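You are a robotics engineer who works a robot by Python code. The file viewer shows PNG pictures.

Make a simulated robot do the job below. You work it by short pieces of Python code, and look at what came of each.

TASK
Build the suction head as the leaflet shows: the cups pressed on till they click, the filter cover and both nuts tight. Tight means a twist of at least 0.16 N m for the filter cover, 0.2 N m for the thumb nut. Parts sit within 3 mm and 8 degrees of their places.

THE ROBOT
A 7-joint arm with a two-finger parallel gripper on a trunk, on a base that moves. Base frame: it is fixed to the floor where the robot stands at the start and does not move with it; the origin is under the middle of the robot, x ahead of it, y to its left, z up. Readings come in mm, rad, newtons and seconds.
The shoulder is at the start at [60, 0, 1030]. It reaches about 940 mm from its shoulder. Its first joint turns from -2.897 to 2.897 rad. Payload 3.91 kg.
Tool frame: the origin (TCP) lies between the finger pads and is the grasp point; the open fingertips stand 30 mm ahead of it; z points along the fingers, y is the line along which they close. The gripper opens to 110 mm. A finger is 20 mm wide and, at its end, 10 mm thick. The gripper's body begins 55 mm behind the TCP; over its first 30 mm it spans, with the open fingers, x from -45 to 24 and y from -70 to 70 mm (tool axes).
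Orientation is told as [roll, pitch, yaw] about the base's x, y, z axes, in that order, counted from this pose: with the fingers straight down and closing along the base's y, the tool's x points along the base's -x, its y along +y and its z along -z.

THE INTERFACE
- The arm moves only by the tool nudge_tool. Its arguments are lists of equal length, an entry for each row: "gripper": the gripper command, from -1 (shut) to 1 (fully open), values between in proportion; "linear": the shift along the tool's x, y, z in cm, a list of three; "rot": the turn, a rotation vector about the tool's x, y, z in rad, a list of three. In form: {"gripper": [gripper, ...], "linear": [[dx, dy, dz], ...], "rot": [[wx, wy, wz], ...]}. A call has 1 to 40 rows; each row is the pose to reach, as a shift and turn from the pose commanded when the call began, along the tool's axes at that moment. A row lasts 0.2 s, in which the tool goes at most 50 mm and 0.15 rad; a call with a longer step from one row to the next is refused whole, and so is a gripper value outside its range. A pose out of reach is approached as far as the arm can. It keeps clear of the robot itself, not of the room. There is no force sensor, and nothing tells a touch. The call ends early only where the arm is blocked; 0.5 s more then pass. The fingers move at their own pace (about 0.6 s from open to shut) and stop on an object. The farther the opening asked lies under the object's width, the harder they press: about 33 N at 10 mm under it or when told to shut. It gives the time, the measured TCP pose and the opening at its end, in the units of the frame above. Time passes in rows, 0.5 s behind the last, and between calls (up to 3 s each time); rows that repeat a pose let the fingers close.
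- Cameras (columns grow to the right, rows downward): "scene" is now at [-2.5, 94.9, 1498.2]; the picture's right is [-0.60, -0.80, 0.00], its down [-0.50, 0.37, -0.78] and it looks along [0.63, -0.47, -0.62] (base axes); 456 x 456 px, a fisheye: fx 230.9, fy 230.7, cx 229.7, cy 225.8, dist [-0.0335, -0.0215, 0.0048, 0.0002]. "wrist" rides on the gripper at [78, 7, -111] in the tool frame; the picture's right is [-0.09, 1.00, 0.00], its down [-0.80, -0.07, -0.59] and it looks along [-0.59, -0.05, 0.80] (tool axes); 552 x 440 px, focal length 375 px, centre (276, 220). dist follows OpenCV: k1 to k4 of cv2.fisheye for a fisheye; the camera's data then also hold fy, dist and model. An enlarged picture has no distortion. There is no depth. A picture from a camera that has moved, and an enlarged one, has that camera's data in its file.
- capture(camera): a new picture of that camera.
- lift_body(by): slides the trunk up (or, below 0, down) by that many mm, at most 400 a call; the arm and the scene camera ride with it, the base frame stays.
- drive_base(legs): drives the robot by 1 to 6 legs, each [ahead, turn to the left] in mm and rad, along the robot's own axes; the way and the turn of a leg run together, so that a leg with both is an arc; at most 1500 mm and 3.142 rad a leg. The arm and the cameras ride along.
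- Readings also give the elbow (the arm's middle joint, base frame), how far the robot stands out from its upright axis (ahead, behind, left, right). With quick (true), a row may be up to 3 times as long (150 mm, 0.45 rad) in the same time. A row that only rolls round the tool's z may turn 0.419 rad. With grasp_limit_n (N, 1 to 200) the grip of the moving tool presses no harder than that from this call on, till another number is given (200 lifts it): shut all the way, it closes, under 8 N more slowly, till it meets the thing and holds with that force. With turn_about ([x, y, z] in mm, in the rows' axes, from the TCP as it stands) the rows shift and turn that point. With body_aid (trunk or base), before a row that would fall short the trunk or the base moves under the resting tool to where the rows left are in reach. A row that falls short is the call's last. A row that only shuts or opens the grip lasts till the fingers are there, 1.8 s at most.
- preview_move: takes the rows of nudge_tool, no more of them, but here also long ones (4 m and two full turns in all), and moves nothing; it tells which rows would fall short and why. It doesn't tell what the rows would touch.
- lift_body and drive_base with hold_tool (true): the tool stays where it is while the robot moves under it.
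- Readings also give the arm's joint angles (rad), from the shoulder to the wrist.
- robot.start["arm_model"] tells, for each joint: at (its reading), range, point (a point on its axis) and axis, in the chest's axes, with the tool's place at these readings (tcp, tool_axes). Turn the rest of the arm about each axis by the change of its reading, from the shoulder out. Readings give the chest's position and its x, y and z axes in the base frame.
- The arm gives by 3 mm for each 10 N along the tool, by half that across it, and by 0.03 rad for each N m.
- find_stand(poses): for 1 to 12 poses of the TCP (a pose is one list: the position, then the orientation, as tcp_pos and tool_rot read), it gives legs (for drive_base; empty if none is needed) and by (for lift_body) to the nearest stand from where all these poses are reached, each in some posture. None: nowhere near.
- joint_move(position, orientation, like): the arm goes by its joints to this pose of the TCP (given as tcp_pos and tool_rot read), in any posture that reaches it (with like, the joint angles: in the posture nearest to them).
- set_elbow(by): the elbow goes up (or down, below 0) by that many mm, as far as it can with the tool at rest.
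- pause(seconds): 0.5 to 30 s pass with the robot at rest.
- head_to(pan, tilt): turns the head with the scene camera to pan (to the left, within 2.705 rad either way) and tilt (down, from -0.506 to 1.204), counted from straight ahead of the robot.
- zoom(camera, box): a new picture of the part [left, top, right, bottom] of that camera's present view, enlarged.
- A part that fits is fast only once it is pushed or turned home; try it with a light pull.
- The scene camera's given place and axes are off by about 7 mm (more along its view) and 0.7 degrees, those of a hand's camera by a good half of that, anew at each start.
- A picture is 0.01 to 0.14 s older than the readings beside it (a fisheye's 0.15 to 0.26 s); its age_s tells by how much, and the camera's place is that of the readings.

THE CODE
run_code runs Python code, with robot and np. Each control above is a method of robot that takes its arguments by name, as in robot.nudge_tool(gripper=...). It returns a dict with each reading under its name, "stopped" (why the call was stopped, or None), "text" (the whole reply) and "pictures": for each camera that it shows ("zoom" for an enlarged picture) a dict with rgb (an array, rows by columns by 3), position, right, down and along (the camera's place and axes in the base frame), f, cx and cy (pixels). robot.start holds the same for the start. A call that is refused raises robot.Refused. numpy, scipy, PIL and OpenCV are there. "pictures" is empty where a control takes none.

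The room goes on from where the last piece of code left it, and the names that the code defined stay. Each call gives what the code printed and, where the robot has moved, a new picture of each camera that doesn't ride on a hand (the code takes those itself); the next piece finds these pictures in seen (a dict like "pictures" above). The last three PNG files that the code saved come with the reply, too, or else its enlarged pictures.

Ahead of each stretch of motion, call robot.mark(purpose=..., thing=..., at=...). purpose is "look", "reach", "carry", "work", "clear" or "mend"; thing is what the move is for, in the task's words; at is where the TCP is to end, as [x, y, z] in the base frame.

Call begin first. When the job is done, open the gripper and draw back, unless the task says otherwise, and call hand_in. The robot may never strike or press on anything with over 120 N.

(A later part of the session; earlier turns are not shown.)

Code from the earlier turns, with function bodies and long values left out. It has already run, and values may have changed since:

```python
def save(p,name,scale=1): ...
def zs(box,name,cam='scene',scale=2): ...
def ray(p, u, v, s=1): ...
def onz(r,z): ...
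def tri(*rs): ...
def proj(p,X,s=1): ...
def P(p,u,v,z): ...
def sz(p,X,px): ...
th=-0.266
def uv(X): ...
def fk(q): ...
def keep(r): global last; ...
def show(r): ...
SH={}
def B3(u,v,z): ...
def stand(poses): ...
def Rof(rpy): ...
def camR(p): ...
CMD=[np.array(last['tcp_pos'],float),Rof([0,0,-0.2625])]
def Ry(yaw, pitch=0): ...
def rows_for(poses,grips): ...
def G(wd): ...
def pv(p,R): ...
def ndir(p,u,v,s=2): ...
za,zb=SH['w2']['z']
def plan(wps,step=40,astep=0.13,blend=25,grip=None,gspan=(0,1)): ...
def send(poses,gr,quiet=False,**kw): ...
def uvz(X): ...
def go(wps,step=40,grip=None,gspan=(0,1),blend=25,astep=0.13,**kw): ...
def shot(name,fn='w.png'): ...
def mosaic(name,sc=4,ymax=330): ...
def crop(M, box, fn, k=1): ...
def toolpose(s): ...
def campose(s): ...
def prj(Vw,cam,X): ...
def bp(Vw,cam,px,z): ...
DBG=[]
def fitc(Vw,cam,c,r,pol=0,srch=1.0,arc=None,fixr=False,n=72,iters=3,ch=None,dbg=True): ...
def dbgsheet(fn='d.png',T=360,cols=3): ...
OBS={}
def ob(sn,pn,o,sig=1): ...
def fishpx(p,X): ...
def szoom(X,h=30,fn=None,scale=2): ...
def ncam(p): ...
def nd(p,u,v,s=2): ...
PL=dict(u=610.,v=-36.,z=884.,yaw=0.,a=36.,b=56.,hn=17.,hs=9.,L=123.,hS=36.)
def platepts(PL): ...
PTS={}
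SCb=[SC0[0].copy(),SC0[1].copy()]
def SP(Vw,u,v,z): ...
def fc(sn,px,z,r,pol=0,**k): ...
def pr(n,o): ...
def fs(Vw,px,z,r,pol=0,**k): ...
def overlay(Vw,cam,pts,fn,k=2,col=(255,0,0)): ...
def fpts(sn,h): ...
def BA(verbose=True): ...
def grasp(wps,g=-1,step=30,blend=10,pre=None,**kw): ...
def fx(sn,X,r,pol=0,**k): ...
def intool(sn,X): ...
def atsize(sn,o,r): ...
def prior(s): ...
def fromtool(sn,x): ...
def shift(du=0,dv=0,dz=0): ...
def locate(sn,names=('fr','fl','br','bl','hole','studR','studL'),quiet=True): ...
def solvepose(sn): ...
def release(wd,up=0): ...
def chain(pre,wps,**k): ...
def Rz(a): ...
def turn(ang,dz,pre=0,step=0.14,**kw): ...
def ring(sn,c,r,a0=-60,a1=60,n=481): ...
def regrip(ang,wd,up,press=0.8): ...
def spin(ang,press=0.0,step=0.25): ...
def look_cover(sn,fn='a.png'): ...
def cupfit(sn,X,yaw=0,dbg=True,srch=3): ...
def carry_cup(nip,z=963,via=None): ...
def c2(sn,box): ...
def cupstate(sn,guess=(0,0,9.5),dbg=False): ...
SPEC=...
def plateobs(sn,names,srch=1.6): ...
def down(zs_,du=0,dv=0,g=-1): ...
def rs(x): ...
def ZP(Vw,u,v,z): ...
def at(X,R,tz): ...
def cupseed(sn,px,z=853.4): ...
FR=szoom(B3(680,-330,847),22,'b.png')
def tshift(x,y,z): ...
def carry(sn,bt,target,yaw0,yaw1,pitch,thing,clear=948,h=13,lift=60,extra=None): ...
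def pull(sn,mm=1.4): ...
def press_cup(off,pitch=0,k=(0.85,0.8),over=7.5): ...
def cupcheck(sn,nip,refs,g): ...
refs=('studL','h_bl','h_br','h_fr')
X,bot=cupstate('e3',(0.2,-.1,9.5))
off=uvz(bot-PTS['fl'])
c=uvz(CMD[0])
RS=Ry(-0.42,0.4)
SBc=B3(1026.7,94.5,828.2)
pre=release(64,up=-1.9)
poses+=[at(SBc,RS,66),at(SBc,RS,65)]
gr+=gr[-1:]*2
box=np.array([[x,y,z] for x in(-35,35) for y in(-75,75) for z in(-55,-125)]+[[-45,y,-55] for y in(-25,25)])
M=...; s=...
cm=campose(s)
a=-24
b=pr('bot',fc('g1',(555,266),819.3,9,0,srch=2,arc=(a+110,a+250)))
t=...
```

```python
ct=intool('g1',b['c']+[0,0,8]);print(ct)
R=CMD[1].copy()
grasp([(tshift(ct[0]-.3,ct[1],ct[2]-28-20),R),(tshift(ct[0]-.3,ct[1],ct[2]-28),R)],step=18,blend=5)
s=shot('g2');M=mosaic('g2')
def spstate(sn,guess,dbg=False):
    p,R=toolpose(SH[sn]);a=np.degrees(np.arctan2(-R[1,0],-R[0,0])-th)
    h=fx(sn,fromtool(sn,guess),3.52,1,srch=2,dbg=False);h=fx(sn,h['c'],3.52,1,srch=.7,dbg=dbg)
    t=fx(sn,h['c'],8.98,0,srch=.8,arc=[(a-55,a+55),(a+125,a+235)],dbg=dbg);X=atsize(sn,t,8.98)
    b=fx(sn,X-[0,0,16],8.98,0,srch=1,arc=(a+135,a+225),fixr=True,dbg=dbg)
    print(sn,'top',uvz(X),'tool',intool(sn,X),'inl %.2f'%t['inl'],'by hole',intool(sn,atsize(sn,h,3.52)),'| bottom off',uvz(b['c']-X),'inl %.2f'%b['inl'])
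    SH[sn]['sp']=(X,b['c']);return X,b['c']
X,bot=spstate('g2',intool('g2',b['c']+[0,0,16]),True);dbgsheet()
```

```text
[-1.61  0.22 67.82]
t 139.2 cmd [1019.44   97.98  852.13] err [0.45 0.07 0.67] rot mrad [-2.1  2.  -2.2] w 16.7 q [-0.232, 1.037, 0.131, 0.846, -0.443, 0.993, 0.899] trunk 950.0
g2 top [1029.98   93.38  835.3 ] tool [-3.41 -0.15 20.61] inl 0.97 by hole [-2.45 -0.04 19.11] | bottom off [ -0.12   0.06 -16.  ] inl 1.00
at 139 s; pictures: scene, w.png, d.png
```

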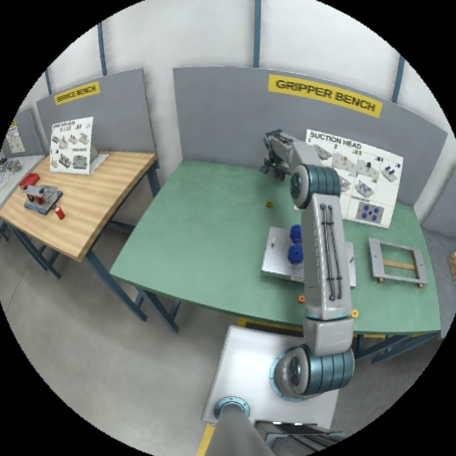

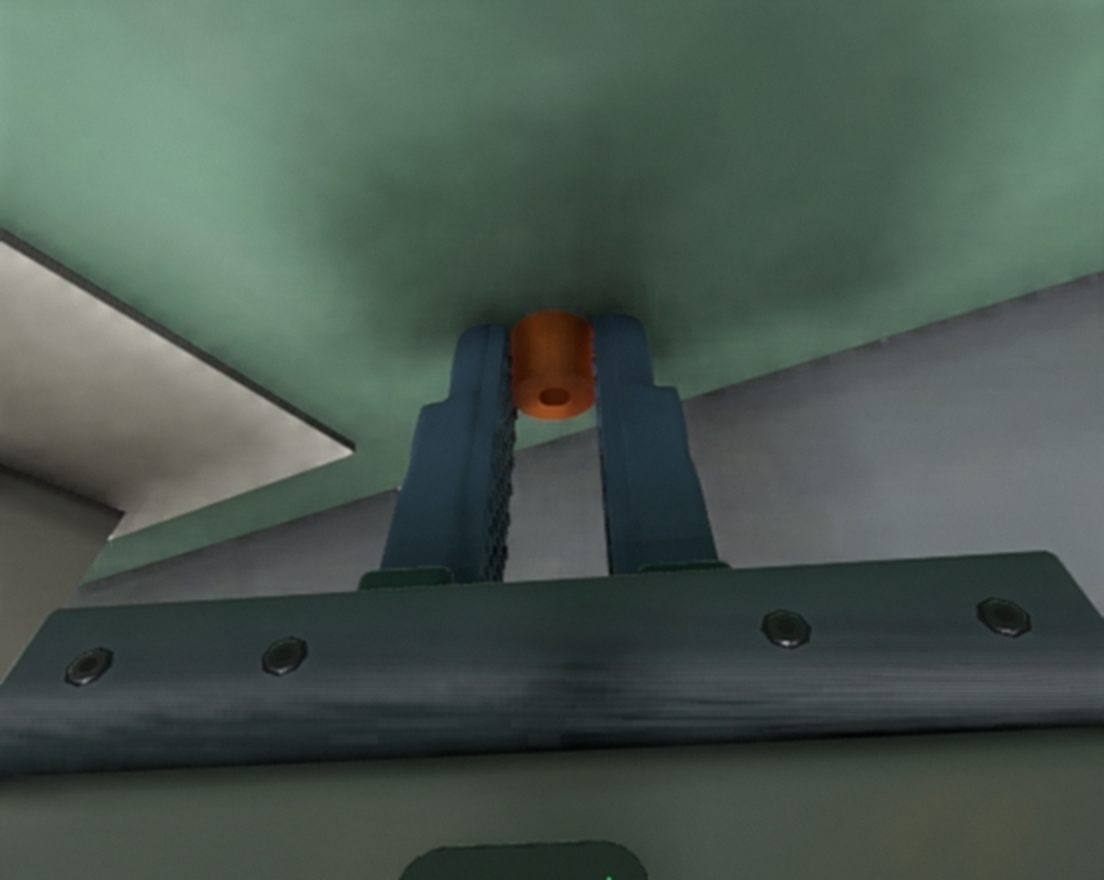

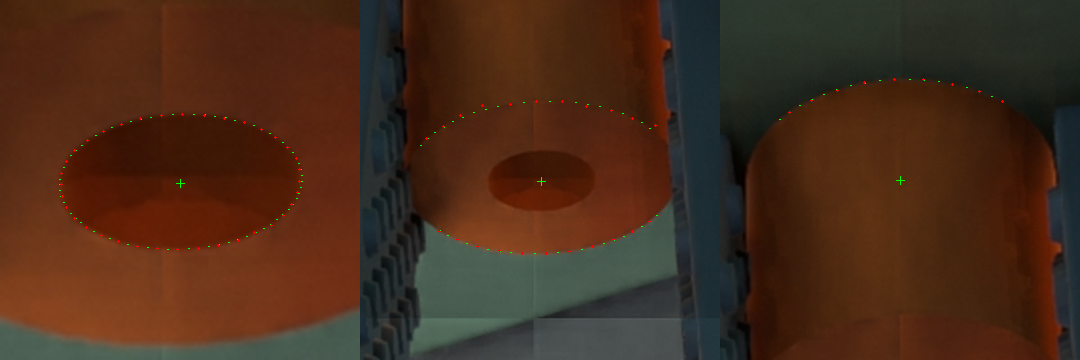

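```python
bt=intool('g2',X-[0,0,16]);print(bt)
n=uvz(PTS['studL']);R=CMD[1].copy()
def W(u,v,z): return (B3(u,v,z)-R@bt,R)
wps=[(tshift(0,0,-70),R),W(850,122,930),W(n[0]+90,n[1]+10,955),W(n[0]+15,n[1],955),W(n[0],n[1],945),W(n[0],n[1],n[2]+11)]
poses,gr=plan(wps,blend=16);poses+=[W(n[0],n[1],n[2]+8),W(n[0],n[1],n[2]+7)];gr+=[-1,-1]
t=robot.preview_move(**rows_for(poses,gr))['text'];print(len(poses),t)
robot.mark(purpose='carry',thing='spacer',at=list(W(n[0],n[1],884)[0]))
if t=='every row is in reach':
    send(poses,gr)
    s=shot('g3');M=mosaic('g3');locate('g3',('studL','h_bl','h_fl','h_br','covtop'))
    X,bot=spstate('g3',(-3.4,-.15,20.6));print('bottom - stud',uvz(bot-PTS['studL']))
    Sz=szoom(PTS['studL'],16,'b.png')
```

```text
[ 2.8  -0.14 35.35]
16 every row is in reach
t 142.7 cmd [600.43  90.3  964.06] err [-1.49  0.74 -0.26] rot mrad [-0.4  1.3 -1.4] w 16.7 q [-0.469, -0.091, 0.178, 2.3, -0.476, 0.792, 1.388] trunk 950.0
h_fl h_br g3 n 2 cost 0.6 pose [599.55  91.32 963.99] pose-cmd [-0.87  1.02 -0.06] [ 0.39  1.67 -0.97]
g3 top [609.28  86.85 946.6 ] tool [-3.13 -0.1  20.18] inl 1.00 by hole [-3.03 -0.09 20.01] | bottom off [  0.05  -0.02 -16.  ] inl 1.00
bottom - stud [-1.25  1.22  7.2 ]
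at 143 s; pictures: scene, w.png, b.png
```

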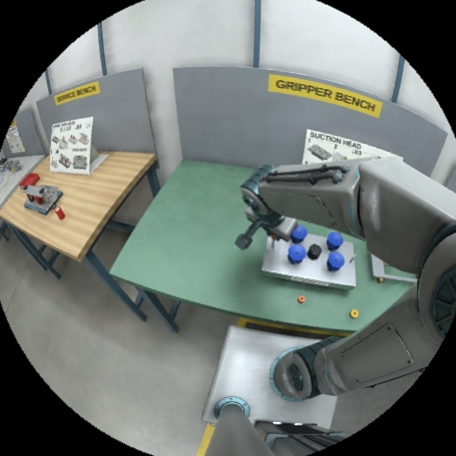

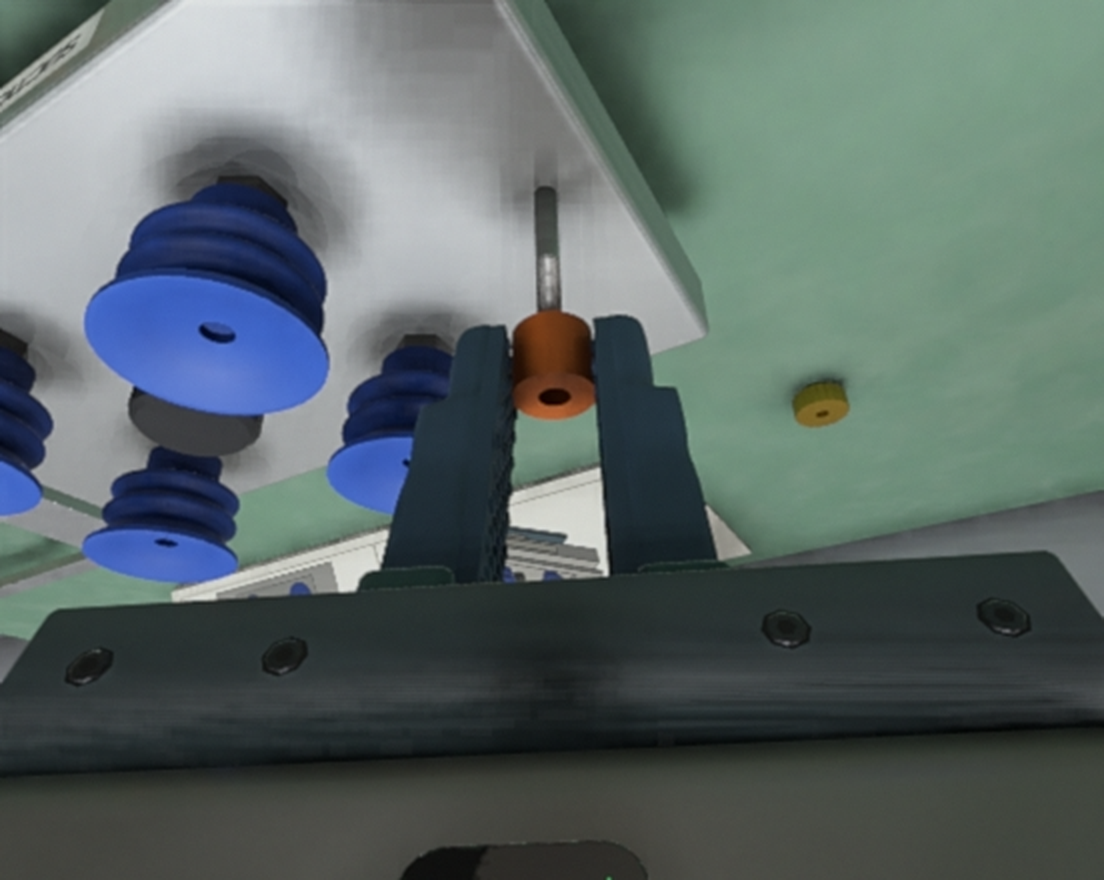

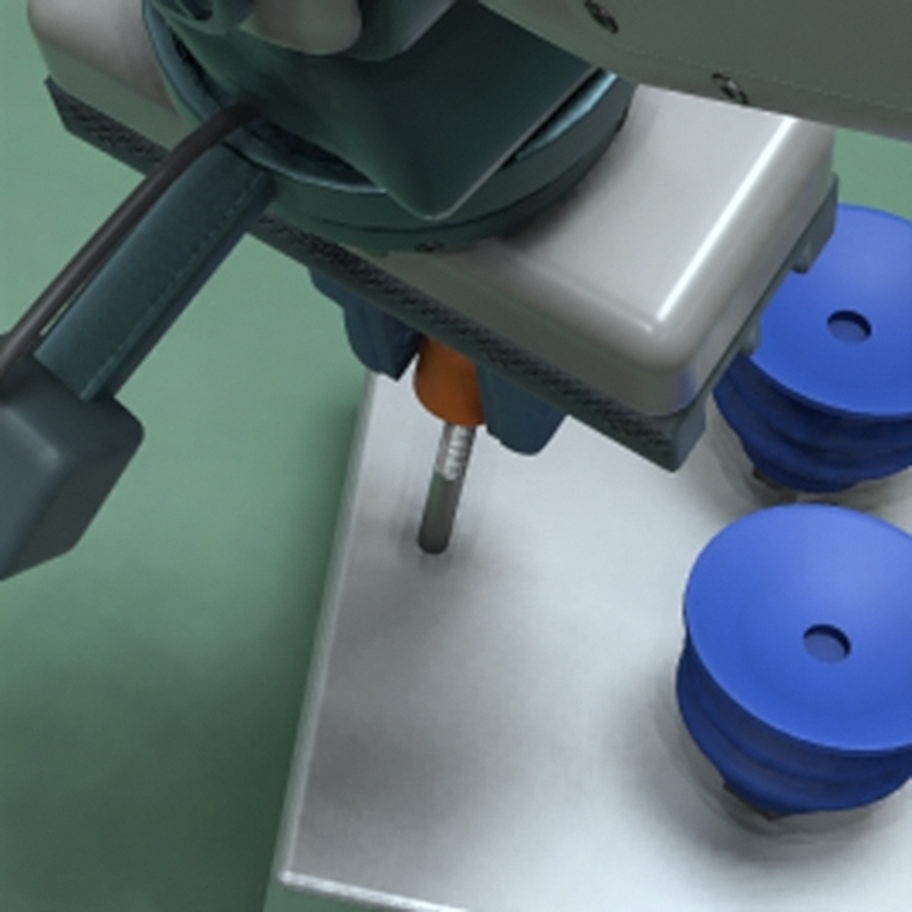

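```python
for n in 'LR':
    PTS['base'+n]=PTS['stud'+n]*[1,1,0]+[0,0,PL['z']-0.15]
o=fx('g3',PTS['baseL'],3.0,1,srch=1.5,arc=(80,230));print(uvz(o['c']-PTS['baseL']),o['r'],o['inl'])
o=fx('g3',PTS['baseL'],3.0,1,srch=1.5,arc=(80,230),fixr=True);print(uvz(o['c']-PTS['baseL']),o['r'],o['inl'])
PTS['cup_fl']=PTS['fl']*[1,1,0]+[0,0,931.2];SPEC['cup_fl']=(25,0,'far')
o2=fx('g3',PTS['cup_fl'],25,0,srch=1.5,arc=(-130,0));print(uvz(atsize('g3',o2,25)-PTS['cup_fl']),uvz(o2['c']-PTS['cup_fl']))
o3=fx('g3',PTS['nutB'],3.25,1,srch=2.5);print(uvz(o3['c']-PTS['nutB']))
dbgsheet(cols=4,T=270)
OBS[('g3','baseL')]=(o['d'],1.5,None);solvepose('g3')
X,bot=spstate('g3',(-3.2,-.15,20.3));print('bottom - stud',uvz(bot-PTS['studL']))
```

```text
[-0.12  0.25  0.  ] 2.9831256645404562 0.9285714285714286
[-0.1   0.24  0.  ] 3.0 0.9285714285714286
[ 0.65 -0.93 -0.5 ] [ 0.26 -0.31  0.  ]
[-0.37  0.06  0.  ]
g3 n 3 cost 1.3 pose [599.72  91.05 963.78] pose-cmd [-0.7   0.74 -0.28] [ 0.17  1.02 -1.08]
g3 top [609.44  86.58 946.41] tool [-3.11 -0.1  20.16] inl 1.00 by hole [-2.99 -0.08 19.94] | bottom off [  0.05  -0.02 -16.  ] inl 1.00
bottom - stud [-1.09  0.95  7.01]
at 143 s; pictures: d.png
```

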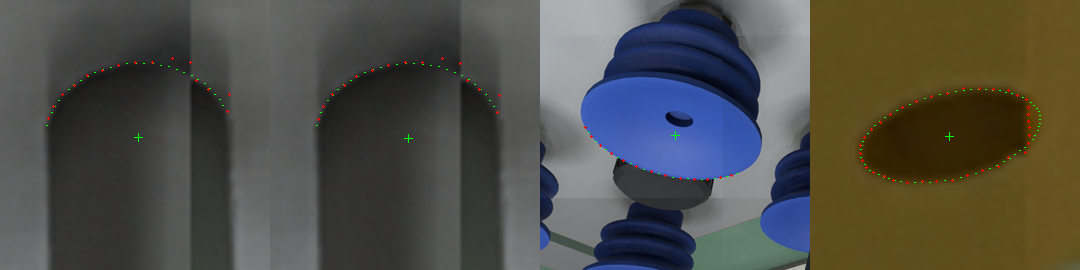

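```python
def mosaic(name,sc=4,ymax=330):
    s=SH[name];bw,bh=552//sc,440//sc;full=s['pic']['rgb'].astype(float)
    M=np.zeros((int(np.ceil(ymax/bh))*440,552*sc,3),np.uint8)
    for j in range(int(np.ceil(ymax/bh))):
        for i in range(sc):
            z=robot.zoom(camera='wrist',box=[i*bw,j*bh,(i+1)*bw,(j+1)*bh])['pictures']['zoom']
            t=z['rgb'].astype(float);g=full[j*bh:(j+1)*bh,i*bw:(i+1)*bw].mean((0,1))/t.mean((0,1))
            M[j*440:(j+1)*440,i*552:(i+1)*552]=np.clip(t*g,0,255)
    s['M']=dict(rgb=M,f=z['f'],cx=276.*sc,cy=220.*sc,sc=sc)
    return s['M']
for n in 'LR': SPEC['base'+n]=(3.0,1,'near')
down([2,4.5,7,9,11],0.85,-0.8)
s=shot('g4',None);M=mosaic('g4');locate('g4',('baseL','h_bl','h_fl','h_br'))
X,bot=spstate('g4',(-3.1,-.1,20.2));print('bottom - stud',uvz(bot-PTS['studL']))
crop(M,[420,180,700,460],'a.png',1.4)
```

```text
t 144.0 cmd [601.28  89.5  953.06] err [-0.24  0.66 -0.56] rot mrad [-3.   2.4 -0.6] w 16.7 q [-0.466, -0.072, 0.18, 2.318, -0.497, 0.759, 1.41] trunk 950.0
baseL h_fl h_br g4 n 3 cost 2.4 pose [601.39  89.72 952.61] pose-cmd [ 0.12  0.21 -0.45] [-0.5   0.93 -0.74]
g4 top [611.13  85.24 935.24] tool [-3.12 -0.09 20.16] inl 1.00 by hole [-2.97 -0.09 19.92] | bottom off [  0.07  -0.04 -16.  ] inl 0.92
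bottom - stud [ 0.61 -0.41 -4.16]
at 144 s; pictures: scene, a.png
```

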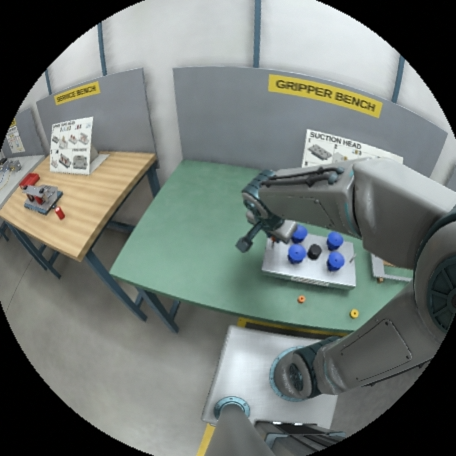

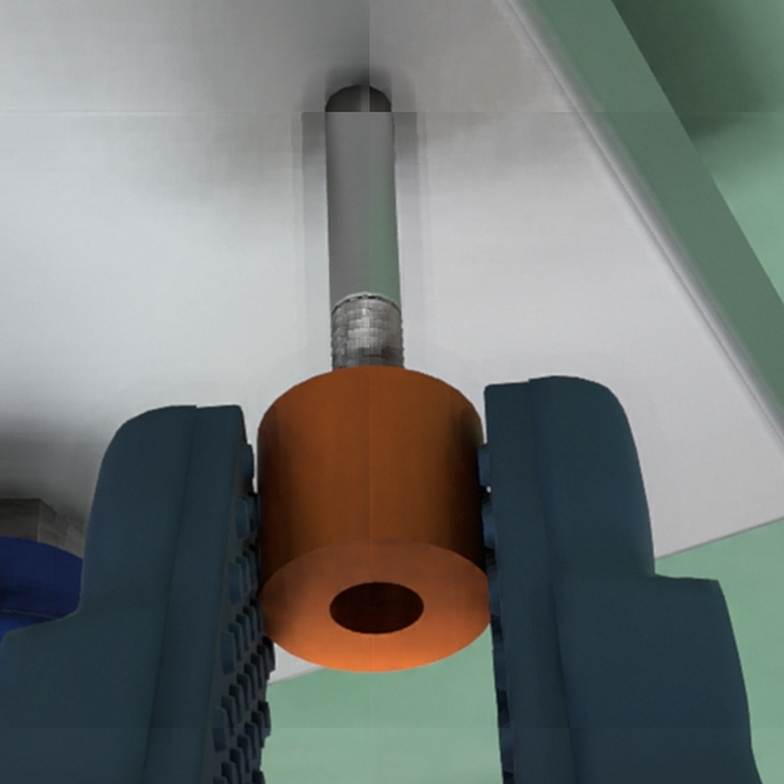

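```python
down([5,13,22,29,33.5,35.5],-0.45,0.3)
s=shot('g5',None);M=mosaic('g5');locate('g5',('studL','h_bl','h_fl','h_br'))
X,bot=spstate('g5',(-3.1,-.1,20.2));print('bottom - foot',uvz(bot-PTS['baseL']))
crop(M,[420,260,700,560],'a.png',1.4)
```

```text
t 145.7 cmd [600.83  89.8  917.56] err [ 0.27 -0.24  0.74] rot mrad [-3.   2.4 -0.6] w 16.7 q [-0.463, -0.005, 0.19, 2.372, -0.585, 0.665, 1.524] trunk 950.0
g5 n 0 cost 0.0 pose [601.32  89.94 918.5 ] pose-cmd [0.49 0.14 0.95] [-1.73  2.56 -0.2 ]
g5 top [610.65  85.65 901.48] tool [-2.86 -0.07 19.67] inl 0.85 by hole [-2.7  -0.08 19.35] | bottom off [  0.16  -0.09 -16.  ] inl 1.00
bottom - foot [ 0.22 -0.05  2.02]
at 146 s; pictures: scene, a.png
```

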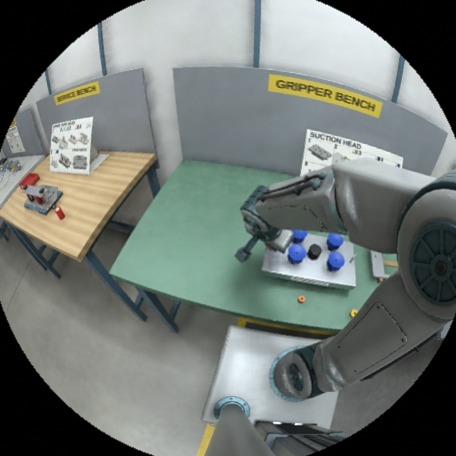

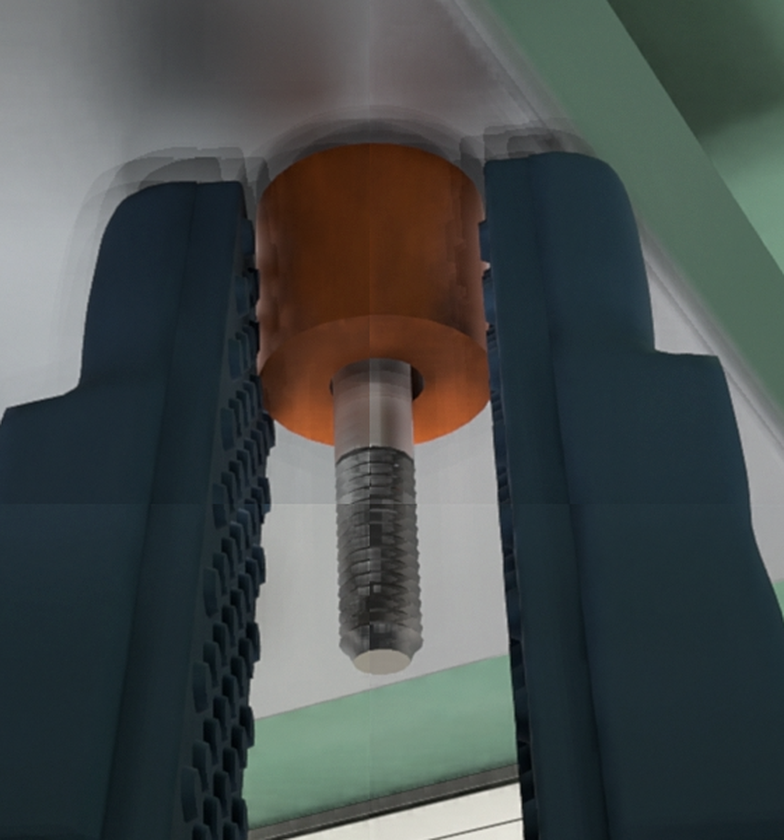

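```python
c=uvz(CMD[0])
robot.mark(purpose='clear',thing='spacer',at=list(B3(c[0]-10,c[1],990)))
send(*chain(release(36),[(B3(c[0]-3,c[1]+1.3,965),CMD[1].copy()),(B3(c[0]-12,c[1]-5,995),Ry(-.3,.28))],blend=10))
s=shot('g6');M=mosaic('g6');locate('g6',('studL','h_bl','h_fl','h_br','h_fr'))
o=pr('spacer top',fx('g6',PTS['baseL']+[0,0,16],8.98,0,srch=1.5,arc=(90,220),fixr=True,dbg=False));print(uvz(o['c']-PTS['baseL']))
before=last
robot.mark(purpose='reach',thing='spacer',at=list(B3(492,-26,852)))
r=keep(robot.drive_base(legs=[[-100,0]]));print(r['text'])
d=np.array(r['tcp_pos'])-before['tcp_pos'];print(uvz(d),r['tool_rot'],before['tool_rot'])
```

```text
t 147.3 cmd [588.83  84.8  995.  ] err [-0.49  1.39  2.2 ] rot mrad [ 1.8 -0.6  0.6] w 35.8 q [-0.471, -0.161, 0.106, 2.241, -0.255, 0.894, 1.021] trunk 950.0
studL h_fl h_br g6 n 3 cost 2.2 pose [588.63  86.58 996.32] pose-cmd [-0.2   1.77  1.32] [ 1.54 -1.16  2.87]
spacer top [610.32  86.12 899.46] d=17.96 med=0.02 inl=0.92
[-0.27  0.5  16.  ]
time: 148.6
tcp_pos: [493.2, -44.7, 995.6]
tool_rot: [0.001, -0.282, -0.564]
gripper_width: 35.8
joint angles: [-0.471, -0.162, 0.106, 2.244, -0.255, 0.894, 1.023]
elbow: [134.2, -113.0, 1331.0]
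trunk travel left (down, up): [-395.0, 215.0]
robot x, y, heading: [102.3, -95.4, -0.262]
stands out: [394.0, 252.0, 262.0, 258.0]
chest position: [102.6, -95.8, 949.7]
chest axes: [[0.9662, -0.258, 0.0002], [0.258, 0.9662, -0.0001], [-0.0002, 0.0002, 1.0]]
head pan, tilt: [0.251, 0.852]
[-100.73    0.33   -1.6 ] [0.001, -0.282, -0.564] [0.002, -0.28, -0.566]
at 149 s; pictures: scene, w.png
```

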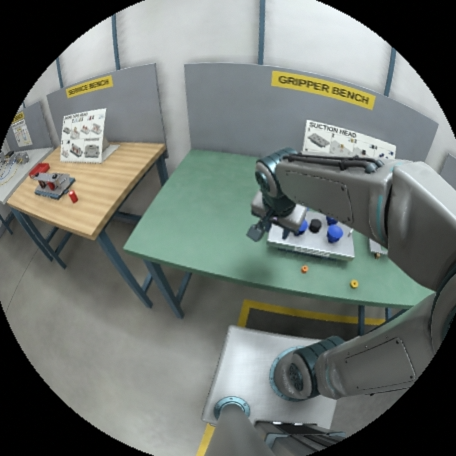

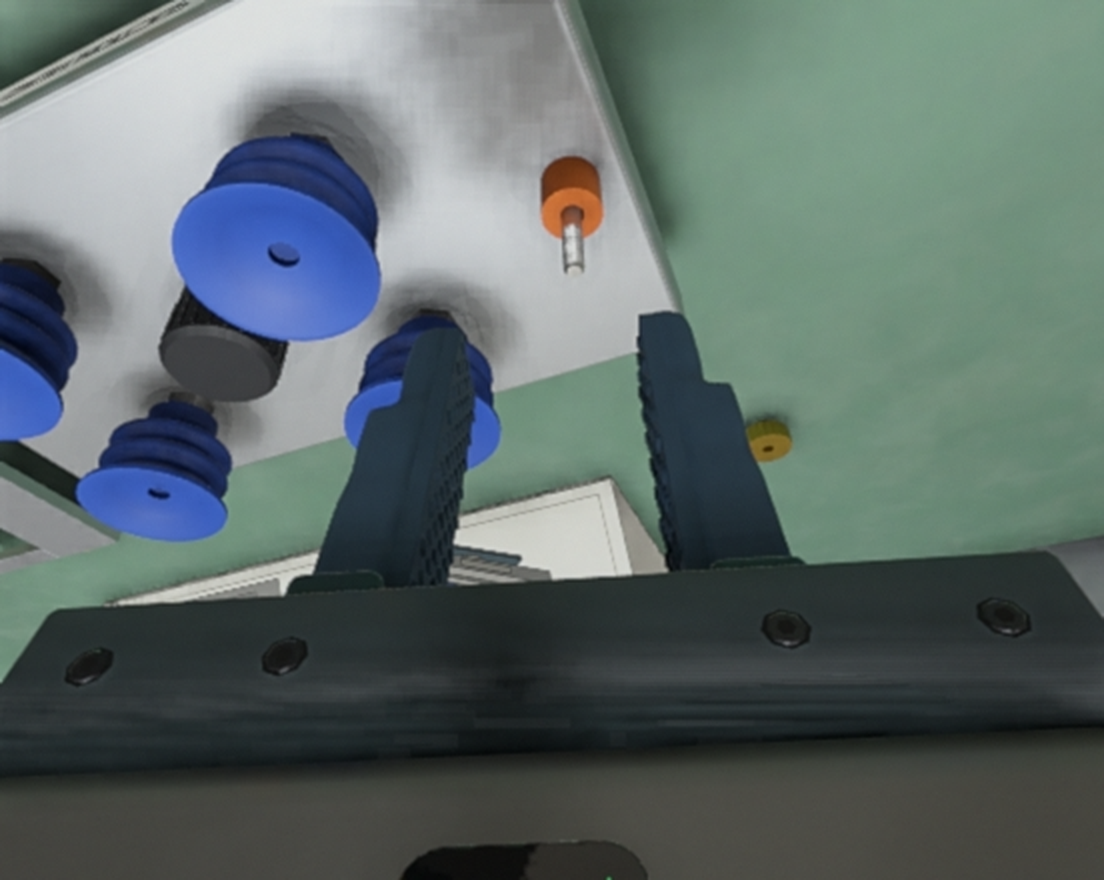

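```python
CMD[0]=CMD[0]-100*np.array([np.cos(-0.261),np.sin(-0.261),0])
s=shot('g7');M=mosaic('g7')
n0=len(DBG);plateobs('g7',('studL','h_bl','h_fl','h_br','h_fr','covtop','cup_fl','cup_fr'),srch=3);dbgsheet(cols=4,T=270)
solvepose('g7');print('read-pose',uvz(prior(s)[0]-s['pose'][0]))
```

```text
h_bl h_fr cup_fl g7 n 3 cost 5.2 pose [487.06  86.43 995.59] pose-cmd [-1.77  2.12  0.59] [ 0.19 -3.19  5.08]
read-pose [0.57 0.18 0.17]
at 149 s; pictures: w.png, d.png
```

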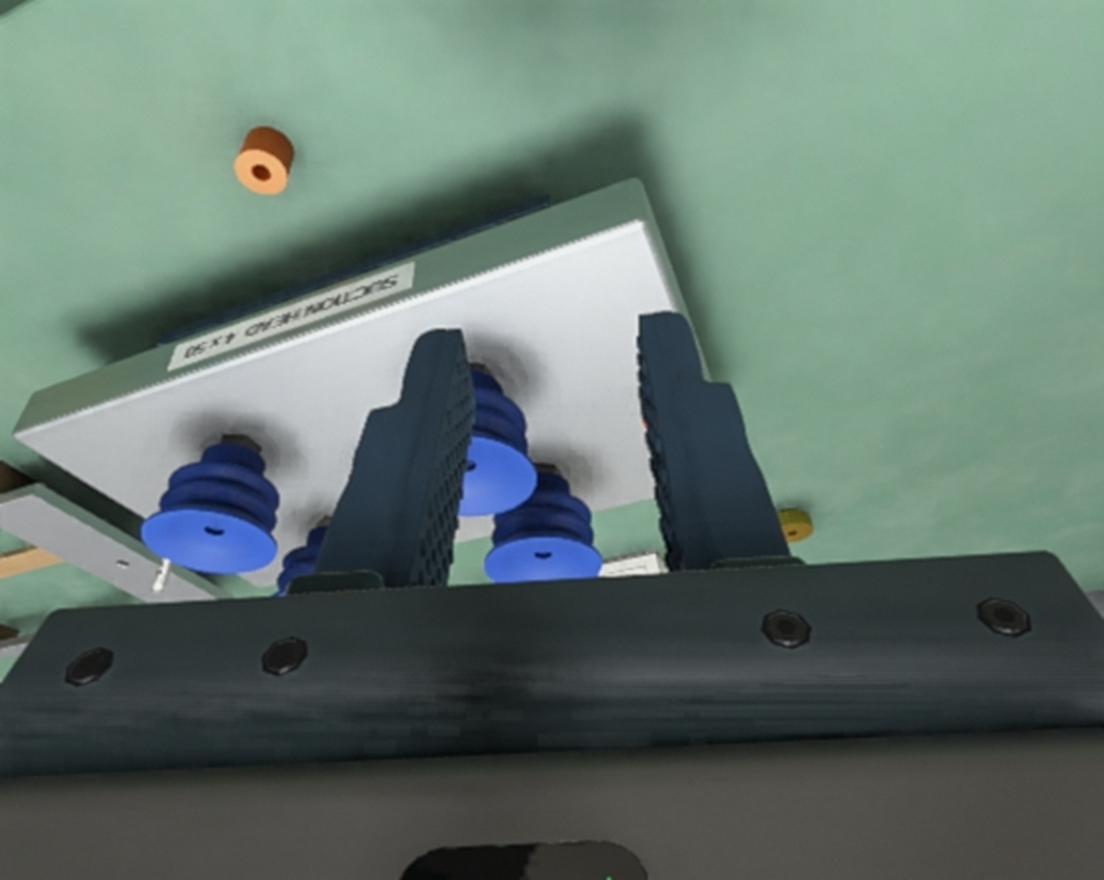

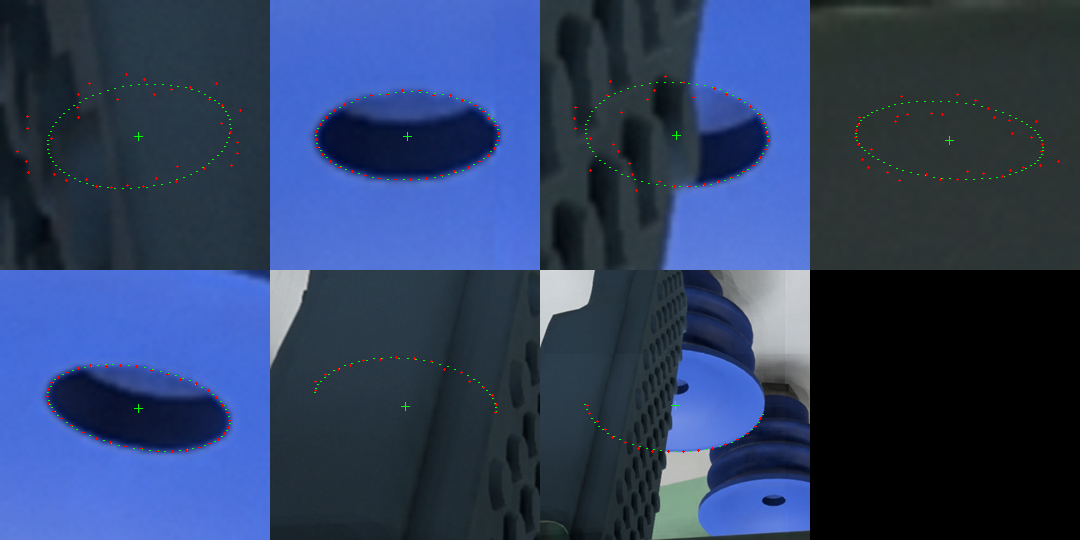

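```python
CMD[0]=CMD[0]+B3(-1.3,1.2,0);CMD[1]=Rz(0.002)@CMD[1]
o=pr('spF',fc('g7',(261,172),835.3,3.53,1,srch=1.5,dbg=False));PTS['spF']=o['c']
sp=uvz(o['c']);RF=Ry(0,0)
robot.mark(purpose='reach',thing='spacer',at=list(B3(sp[0],sp[1],852)))
poses,gr=plan([(B3(sp[0]-6,sp[1]+15,950),Ry(-.03,.02)),(B3(sp[0]-1,sp[1],915),RF),(B3(sp[0],sp[1],888),RF)],blend=16)
poses+=[(B3(sp[0],sp[1],884),RF),(B3(sp[0],sp[1],883),RF)];gr+=gr[-1:]*2
send(poses,gr)
s=shot('h1');M=mosaic('h1')
X,bot=spstate('h1',intool('h1',PTS['spF']),True);dbgsheet()
```

```text
spF [492.22 -26.14 835.3 ] d=6.97 med=0.01 inl=1.00
t 150.5 cmd [492.22 -26.14 883.  ] err [-0.57  1.2   2.8 ] rot mrad [-3. -2. -2.] w 35.8 q [-0.354, 0.038, -0.232, 2.388, 0.007, 0.716, 0.126] trunk 949.7
h1 top [491.53 -25.88 836.52] tool [ 0.52 -0.64 49.14] inl 1.00 by hole [ 1.04 -0.59 48.16] | bottom off [  0.01  -0.01 -16.  ] inl 1.00
at 151 s; pictures: scene, w.png, d.png
```

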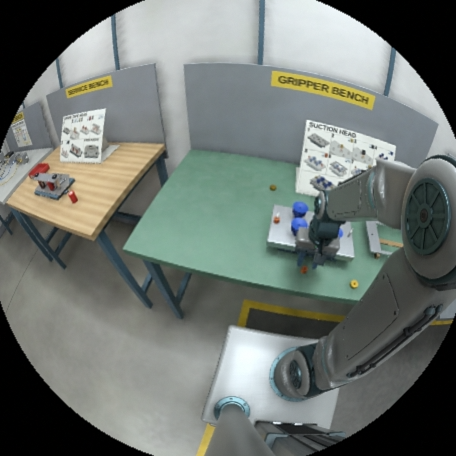

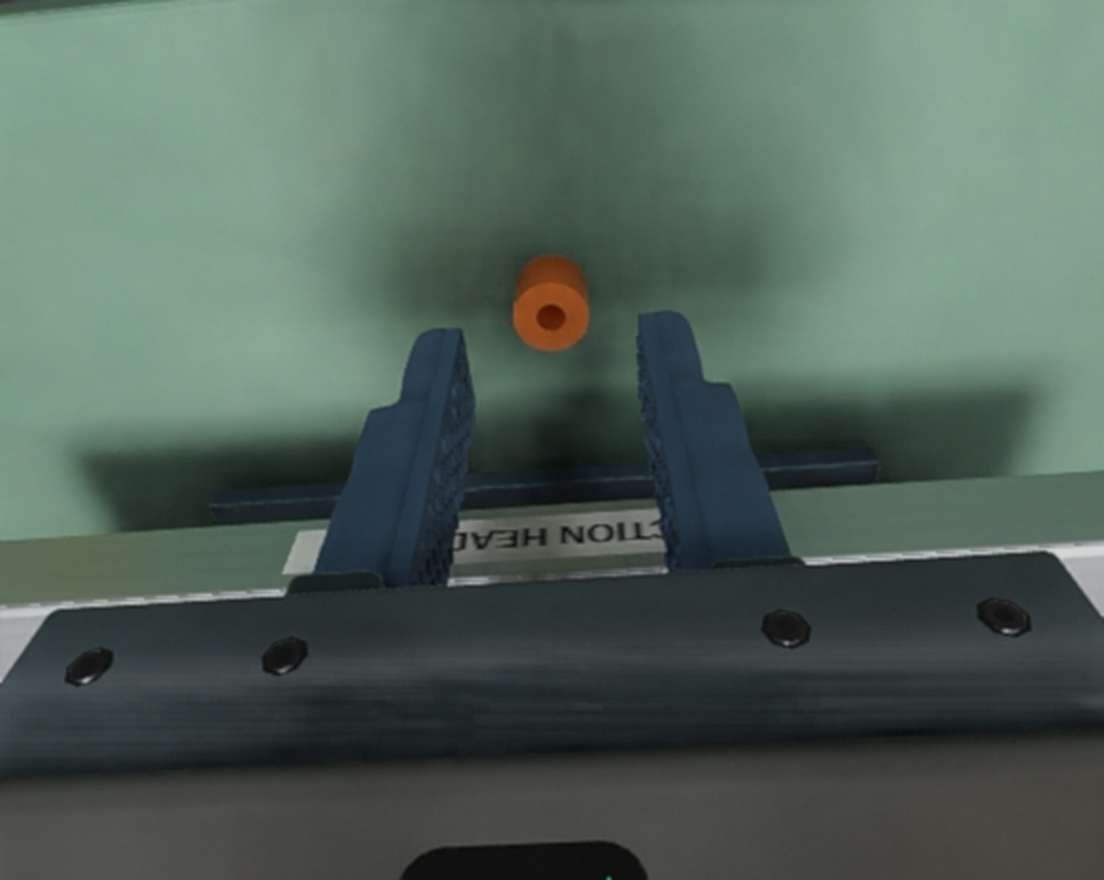

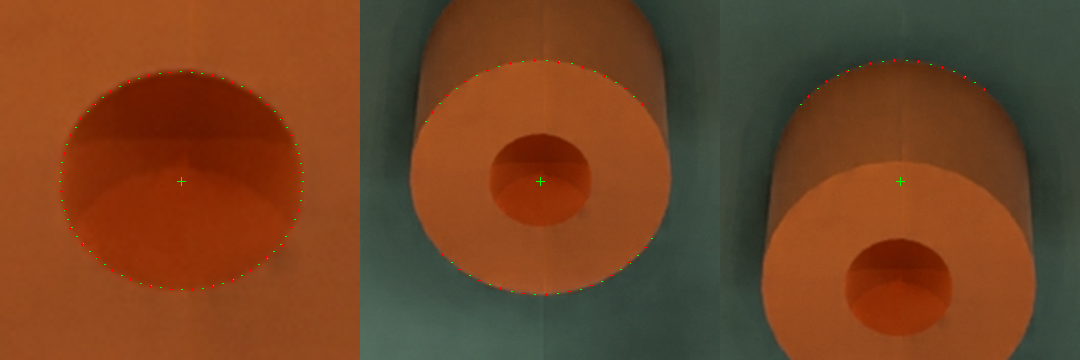

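```python
R=CMD[1].copy()
grasp([(tshift(.4,-.4,12),R),(tshift(.4,-.4,30),R)],step=18,blend=5)
s=shot('h2',None);M=mosaic('h2')
X,bot=spstate('h2',(0,0,18));bt=intool('h2',X-[0,0,16]);print(bt)
if 15.5<last['gripper_width']<18.5:
    carry('h2',bt,PTS['studR'],0,0,0,'spacer',clear=952,h=7,lift=112)
    s=shot('h3');M=mosaic('h3');locate('h3',('baseR','studR','h_br','h_fr'))
    X,bot=spstate('h3',intool('h2',SH['h2']['sp'][0]));print('bottom - stud',uvz(bot-PTS['studR']))
```

```text
t 152.0 cmd [491.82 -26.54 853.  ] err [0.79 2.27 0.6 ] rot mrad [-5. -2. -4.] w 16.9 q [-0.344, 0.112, -0.229, 2.423, 0.037, 0.611, 0.096] trunk 949.7
h2 top [492.36 -25.18 835.59] tool [ 0.6  -0.11 18.31] inl 0.95 by hole [-2.36 -0.38 23.27] | bottom off [ -0.02  -0.   -16.  ] inl 1.00
[ 0.62 -0.05 34.31]
t 154.5 cmd [ 611.21 -158.28  964.71] err [0.07 0.83 1.09] rot mrad [-5. -2. -2.] w 16.9 q [-0.12, 0.222, -0.389, 1.89, 0.091, 1.045, -0.297] trunk 949.7
h_br h_fr h3 n 2 cost 0.2 pose [ 611.87 -157.89  966.06] pose-cmd [0.66 0.4  1.35] [-4.2  -1.01 -2.92]
h3 top [ 611.66 -158.11  947.15] tool [ 0.24 -0.15 18.92] inl 1.00 by hole [ 1.37 -0.04 17.07] | bottom off [ -0.01   0.   -16.  ] inl 1.00
bottom - stud [1.05 0.22 7.74]
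at 155 s; pictures: scene, w.png
```

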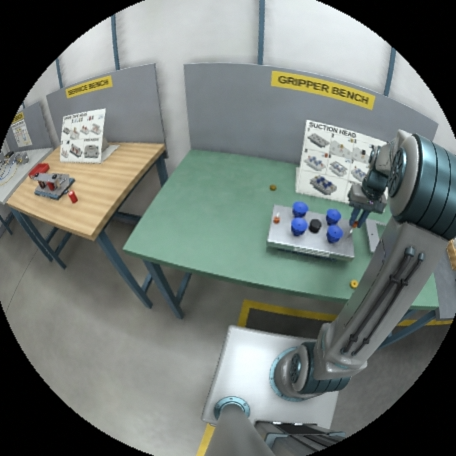

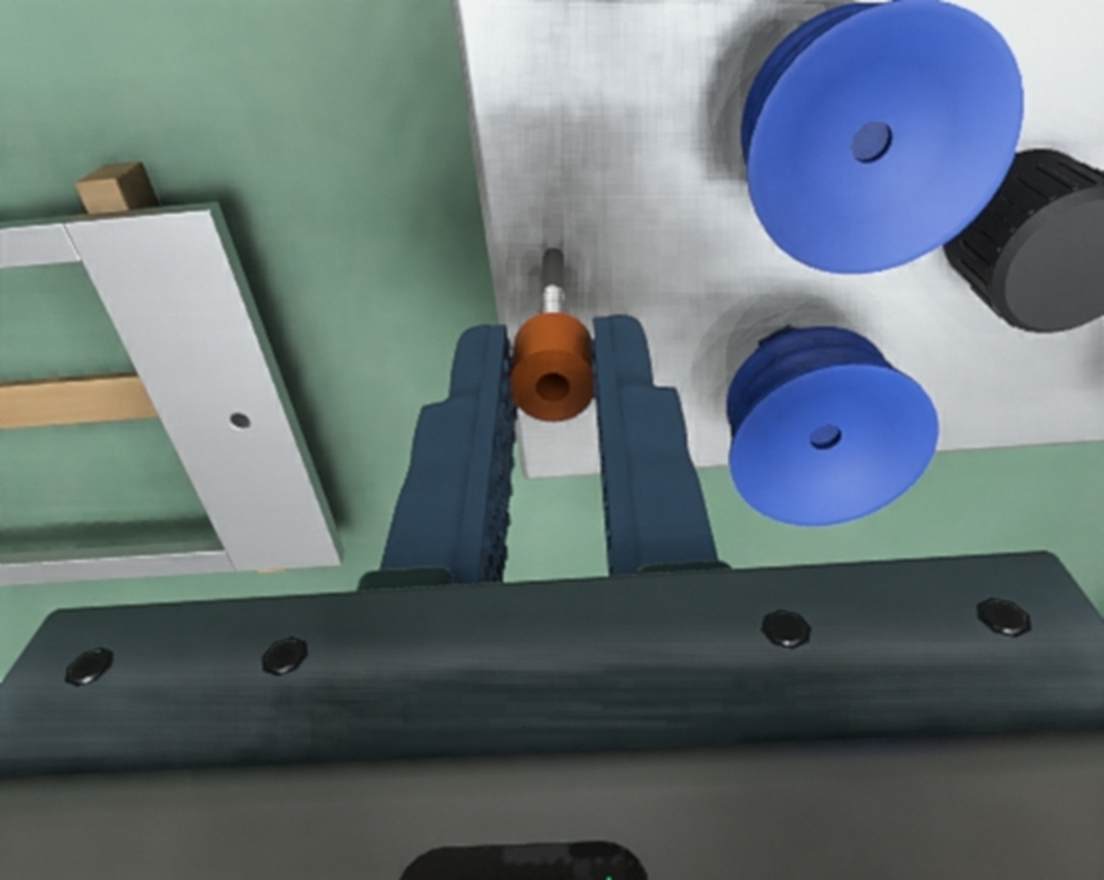

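```python
down([2,5,7.5,9.5,11.5],-0.55,-0.15)
s=shot('h4',None);M=mosaic('h4');locate('h4',('baseR','h_br','h_fr'))
X,bot=spstate('h4',(.4,-.1,18.6));off=uvz(bot-PTS['studR']);print('bottom - stud',off)
if off[2]<-2.8 and np.abs(off[:2]).max()<0.9:
    d=bot[2]-PTS['baseR'][2]
    down(list(np.array([.14,.37,.62,.82,.94,1])*d),-off[0]*.8,-off[1]*.8)
    s=shot('h5',None);M=mosaic('h5');locate('h5',('studR','h_br','h_fr'))
    print('bottom - foot',uvz(fromtool('h5',(.4,-.1,34.6))-PTS['baseR']))
crop(M,[420,260,700,560],'a.png',1.4)
```

```text
t 155.9 cmd [ 610.66 -158.43  953.21] err [0.34 1.63 1.39] rot mrad [-5. -2. -4.] w 16.9 q [-0.119, 0.234, -0.386, 1.911, 0.098, 1.012, -0.302] trunk 949.7
h_br h_fr h4 n 2 cost 0.7 pose [ 611.44 -157.34  953.99] pose-cmd [0.77 1.09 0.77] [-4.27 -0.28 -3.28]
h4 top [ 611.2  -157.57  935.08] tool [ 0.24 -0.15 18.91] inl 1.00 by hole [ 1.37 -0.04 17.08] | bottom off [ -0.02   0.   -16.  ] inl 0.94
bottom - stud [ 0.58  0.76 -4.33]
t 157.4 cmd [ 610.2  -159.04  917.6 ] err [0.43 1.73 1.3 ] rot mrad [-5.  0. -2.] w 16.9 q [-0.105, 0.278, -0.375, 1.962, 0.12, 0.922, -0.323] trunk 949.7
studR h_fr h5 n 2 cost 0.7 pose [ 610.71 -158.    919.62] pose-cmd [0.5  1.04 2.03] [-3.49  0.19 -2.5 ]
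bottom - foot [-0.3   0.11  1.56]
at 157 s; pictures: scene, a.png
```

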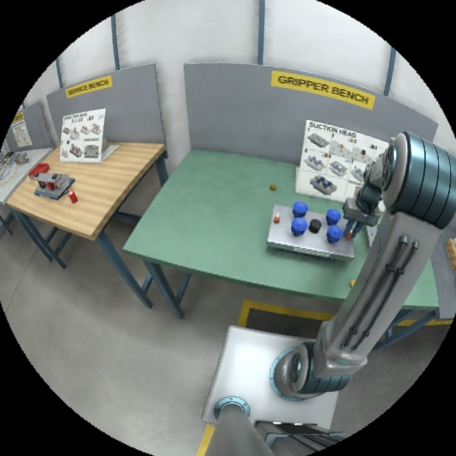

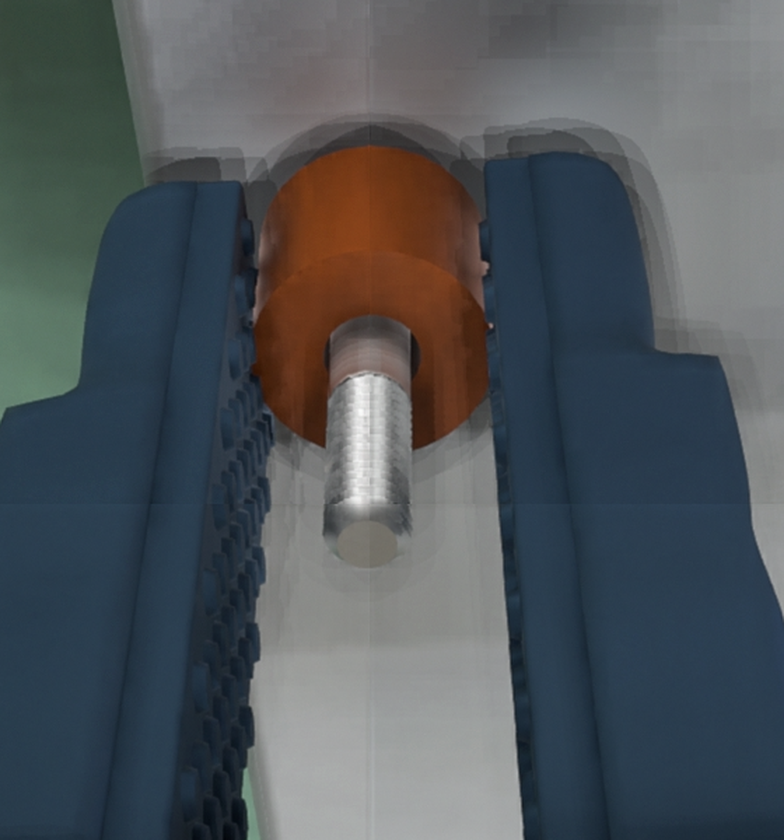

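```python
crop(SH['h3']['M'],[0,140,400,600],'a.png',1.2)
def rw(sn,Vw,px,k=2):
    cm=campose(SH[sn]) if isinstance(sn,str) else sn;d=cm[1]@np.r_[nd(Vw,*px,k),1];return cm[0],d/np.linalg.norm(d)
M3=SH['h3']['M']
for n,a,b,c in [('hole',(240,420),(286,584),(184,353)),('corner near L',(210,210),(425,187),(176,593)),('inner near',(79,261),(125,277),(369,593)),('block top',(117,175),(229,121),None)]:
    rs_=[rw('h3',M3,a,.5),rw('w2',zb,b)]+([rw(SCb,FR,c)] if c else [])
    x,e=tri(*rs_);print(n,uvz(x),np.round(e,2))
zt=846.5
for n,Vw,px in [('holeL',zb,(286,584)),('holeR',za,(143,833)),('near L corner',zb,(425,187)),('joint',zb,(126,208)),('inner near',zb,(125,277)),('inner far',zb,(118,853)),('bar outer',za,(200,436)),('bar inner',za,(220,505)),('bar outer',za,(1000,376))]:
    print(n,uvz(onz(rw('w2',Vw,px),zt)))
for n,px in [('far L corner',(342,565)),('near L',(210,210)),('far inner',(226,550)),('far joint',(234,570)),('near inner',(79,261)),('hole',(240,420))]: print(n,uvz(onz(rw('h3',M3,px,.5),zt)))
for z in (830,835,838): print('crossbar',z,uvz(onz(rw('w2',zb,(50,483)),z)),uvz(onz(rw('w2',zb,(50,567)),z)),uvz(onz(rw('h3',M3,(60,384),.5),z)),uvz(onz(rw('h3',M3,(60,424),.5),z)),SP(FR,450,431,z),SP(FR,450,483,z))
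```

```text
hole [ 680.26 -283.79  847.48] [0.16 0.2  0.36]
corner near L [ 600.89 -265.8   846.68] [0.18 0.24 0.2 ]
inner near [ 612.86 -313.87  847.95] [0.44 0.3  0.26]
block top [ 590.4  -295.97  837.91] [0.29 0.29]
holeL [ 680.78 -283.63  846.5 ]
holeR [ 681.07 -527.21  846.5 ]
near L corner [ 600.71 -265.76  846.5 ]
joint [ 600.48 -313.62  846.5 ]
inner near [ 613.39 -313.64  846.5 ]
inner far [ 747.64 -313.66  846.5 ]
bar outer [ 600.61 -493.35  846.5 ]
bar inner [ 613.59 -493.78  846.5 ]
bar outer [ 600.53 -365.45  846.5 ]
far L corner [ 761.12 -266.03  846.5 ]
near L [ 601.03 -266.08  846.5 ]
far inner [ 747.71 -314.09  846.5 ]
far joint [ 760.19 -314.94  846.5 ]
near inner [ 613.71 -315.38  846.5 ]
hole [ 680.71 -284.3   846.5 ]
crossbar 830 [ 666.36 -324.92  830.  ] [ 686.2  -325.11  830.  ] [ 668.52 -358.89  830.  ] [ 687.14 -368.32  830.  ] [ 686.02 -363.06  830.  ] [ 667.75 -358.09  830.  ]
crossbar 835 [ 662.74 -325.37  835.  ] [ 682.28 -325.57  835.  ] [ 665.69 -354.67  835.  ] [ 683.93 -363.9   835.  ] [ 681.96 -359.01  835.  ] [ 663.85 -354.08  835.  ]
crossbar 838 [ 660.56 -325.65  838.  ] [ 679.92 -325.84  838.  ] [ 663.99 -352.13  838.  ] [ 682.01 -361.25  838.  ] [ 679.53 -356.57  838.  ] [ 661.51 -351.67  838.  ]
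at 157 s; pictures: a.png
```

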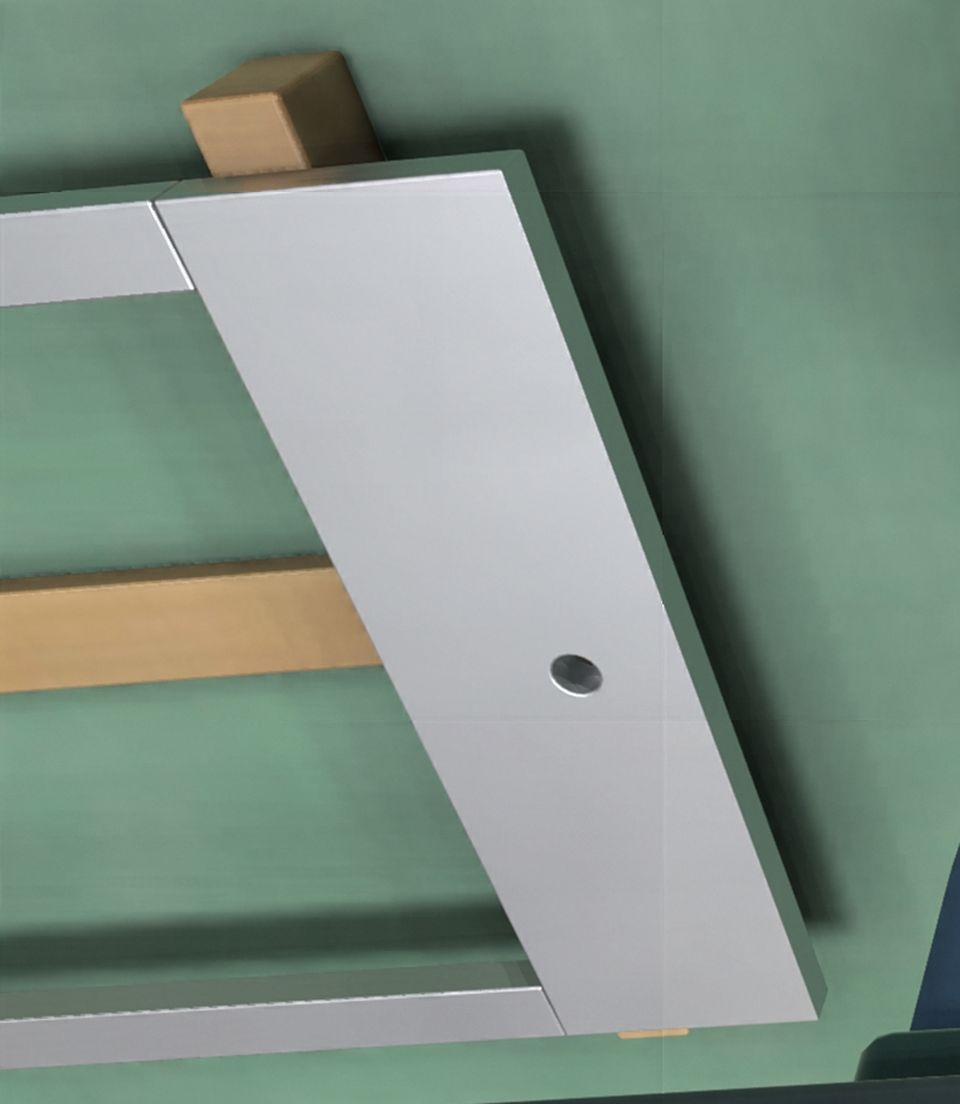

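```python
c=uvz(CMD[0]);RF=Ry(0,0);FG=np.array([680.6,-521.3])
robot.mark(purpose='reach',thing='frame',at=list(B3(*FG,861.3)))
poses,gr=chain(release(36),[(B3(c[0],c[1],970),RF),(B3(c[0]+8,c[1]-45,980),RF),(B3(FG[0]-12,FG[1]+60,945),RF),(B3(*FG,920),RF),(B3(*FG,900),RF)],blend=15,grip=G(68),gspan=(.3,1))
poses+=[(B3(*FG,896),RF),(B3(*FG,895),RF)];gr+=gr[-1:]*2
t=robot.preview_move(**rows_for(poses,gr))['text'];print(len(poses),t)
send(poses,gr)
s=shot('k1');M=mosaic('k1')
Sz=szoom(PTS['covtop'],34,'b.png');SH['k1']['S']=Sz
```

```text
16 every row is in reach
t 161.3 cmd [ 680.6 -521.3  895. ] err [0.76 2.05 1.7 ] rot mrad [ 2. -2. -2.] w 68.0 q [0.579, 0.946, -0.4, 0.899, 0.332, 1.349, -0.89] trunk 949.5
at 161 s; pictures: scene, w.png, b.png
```

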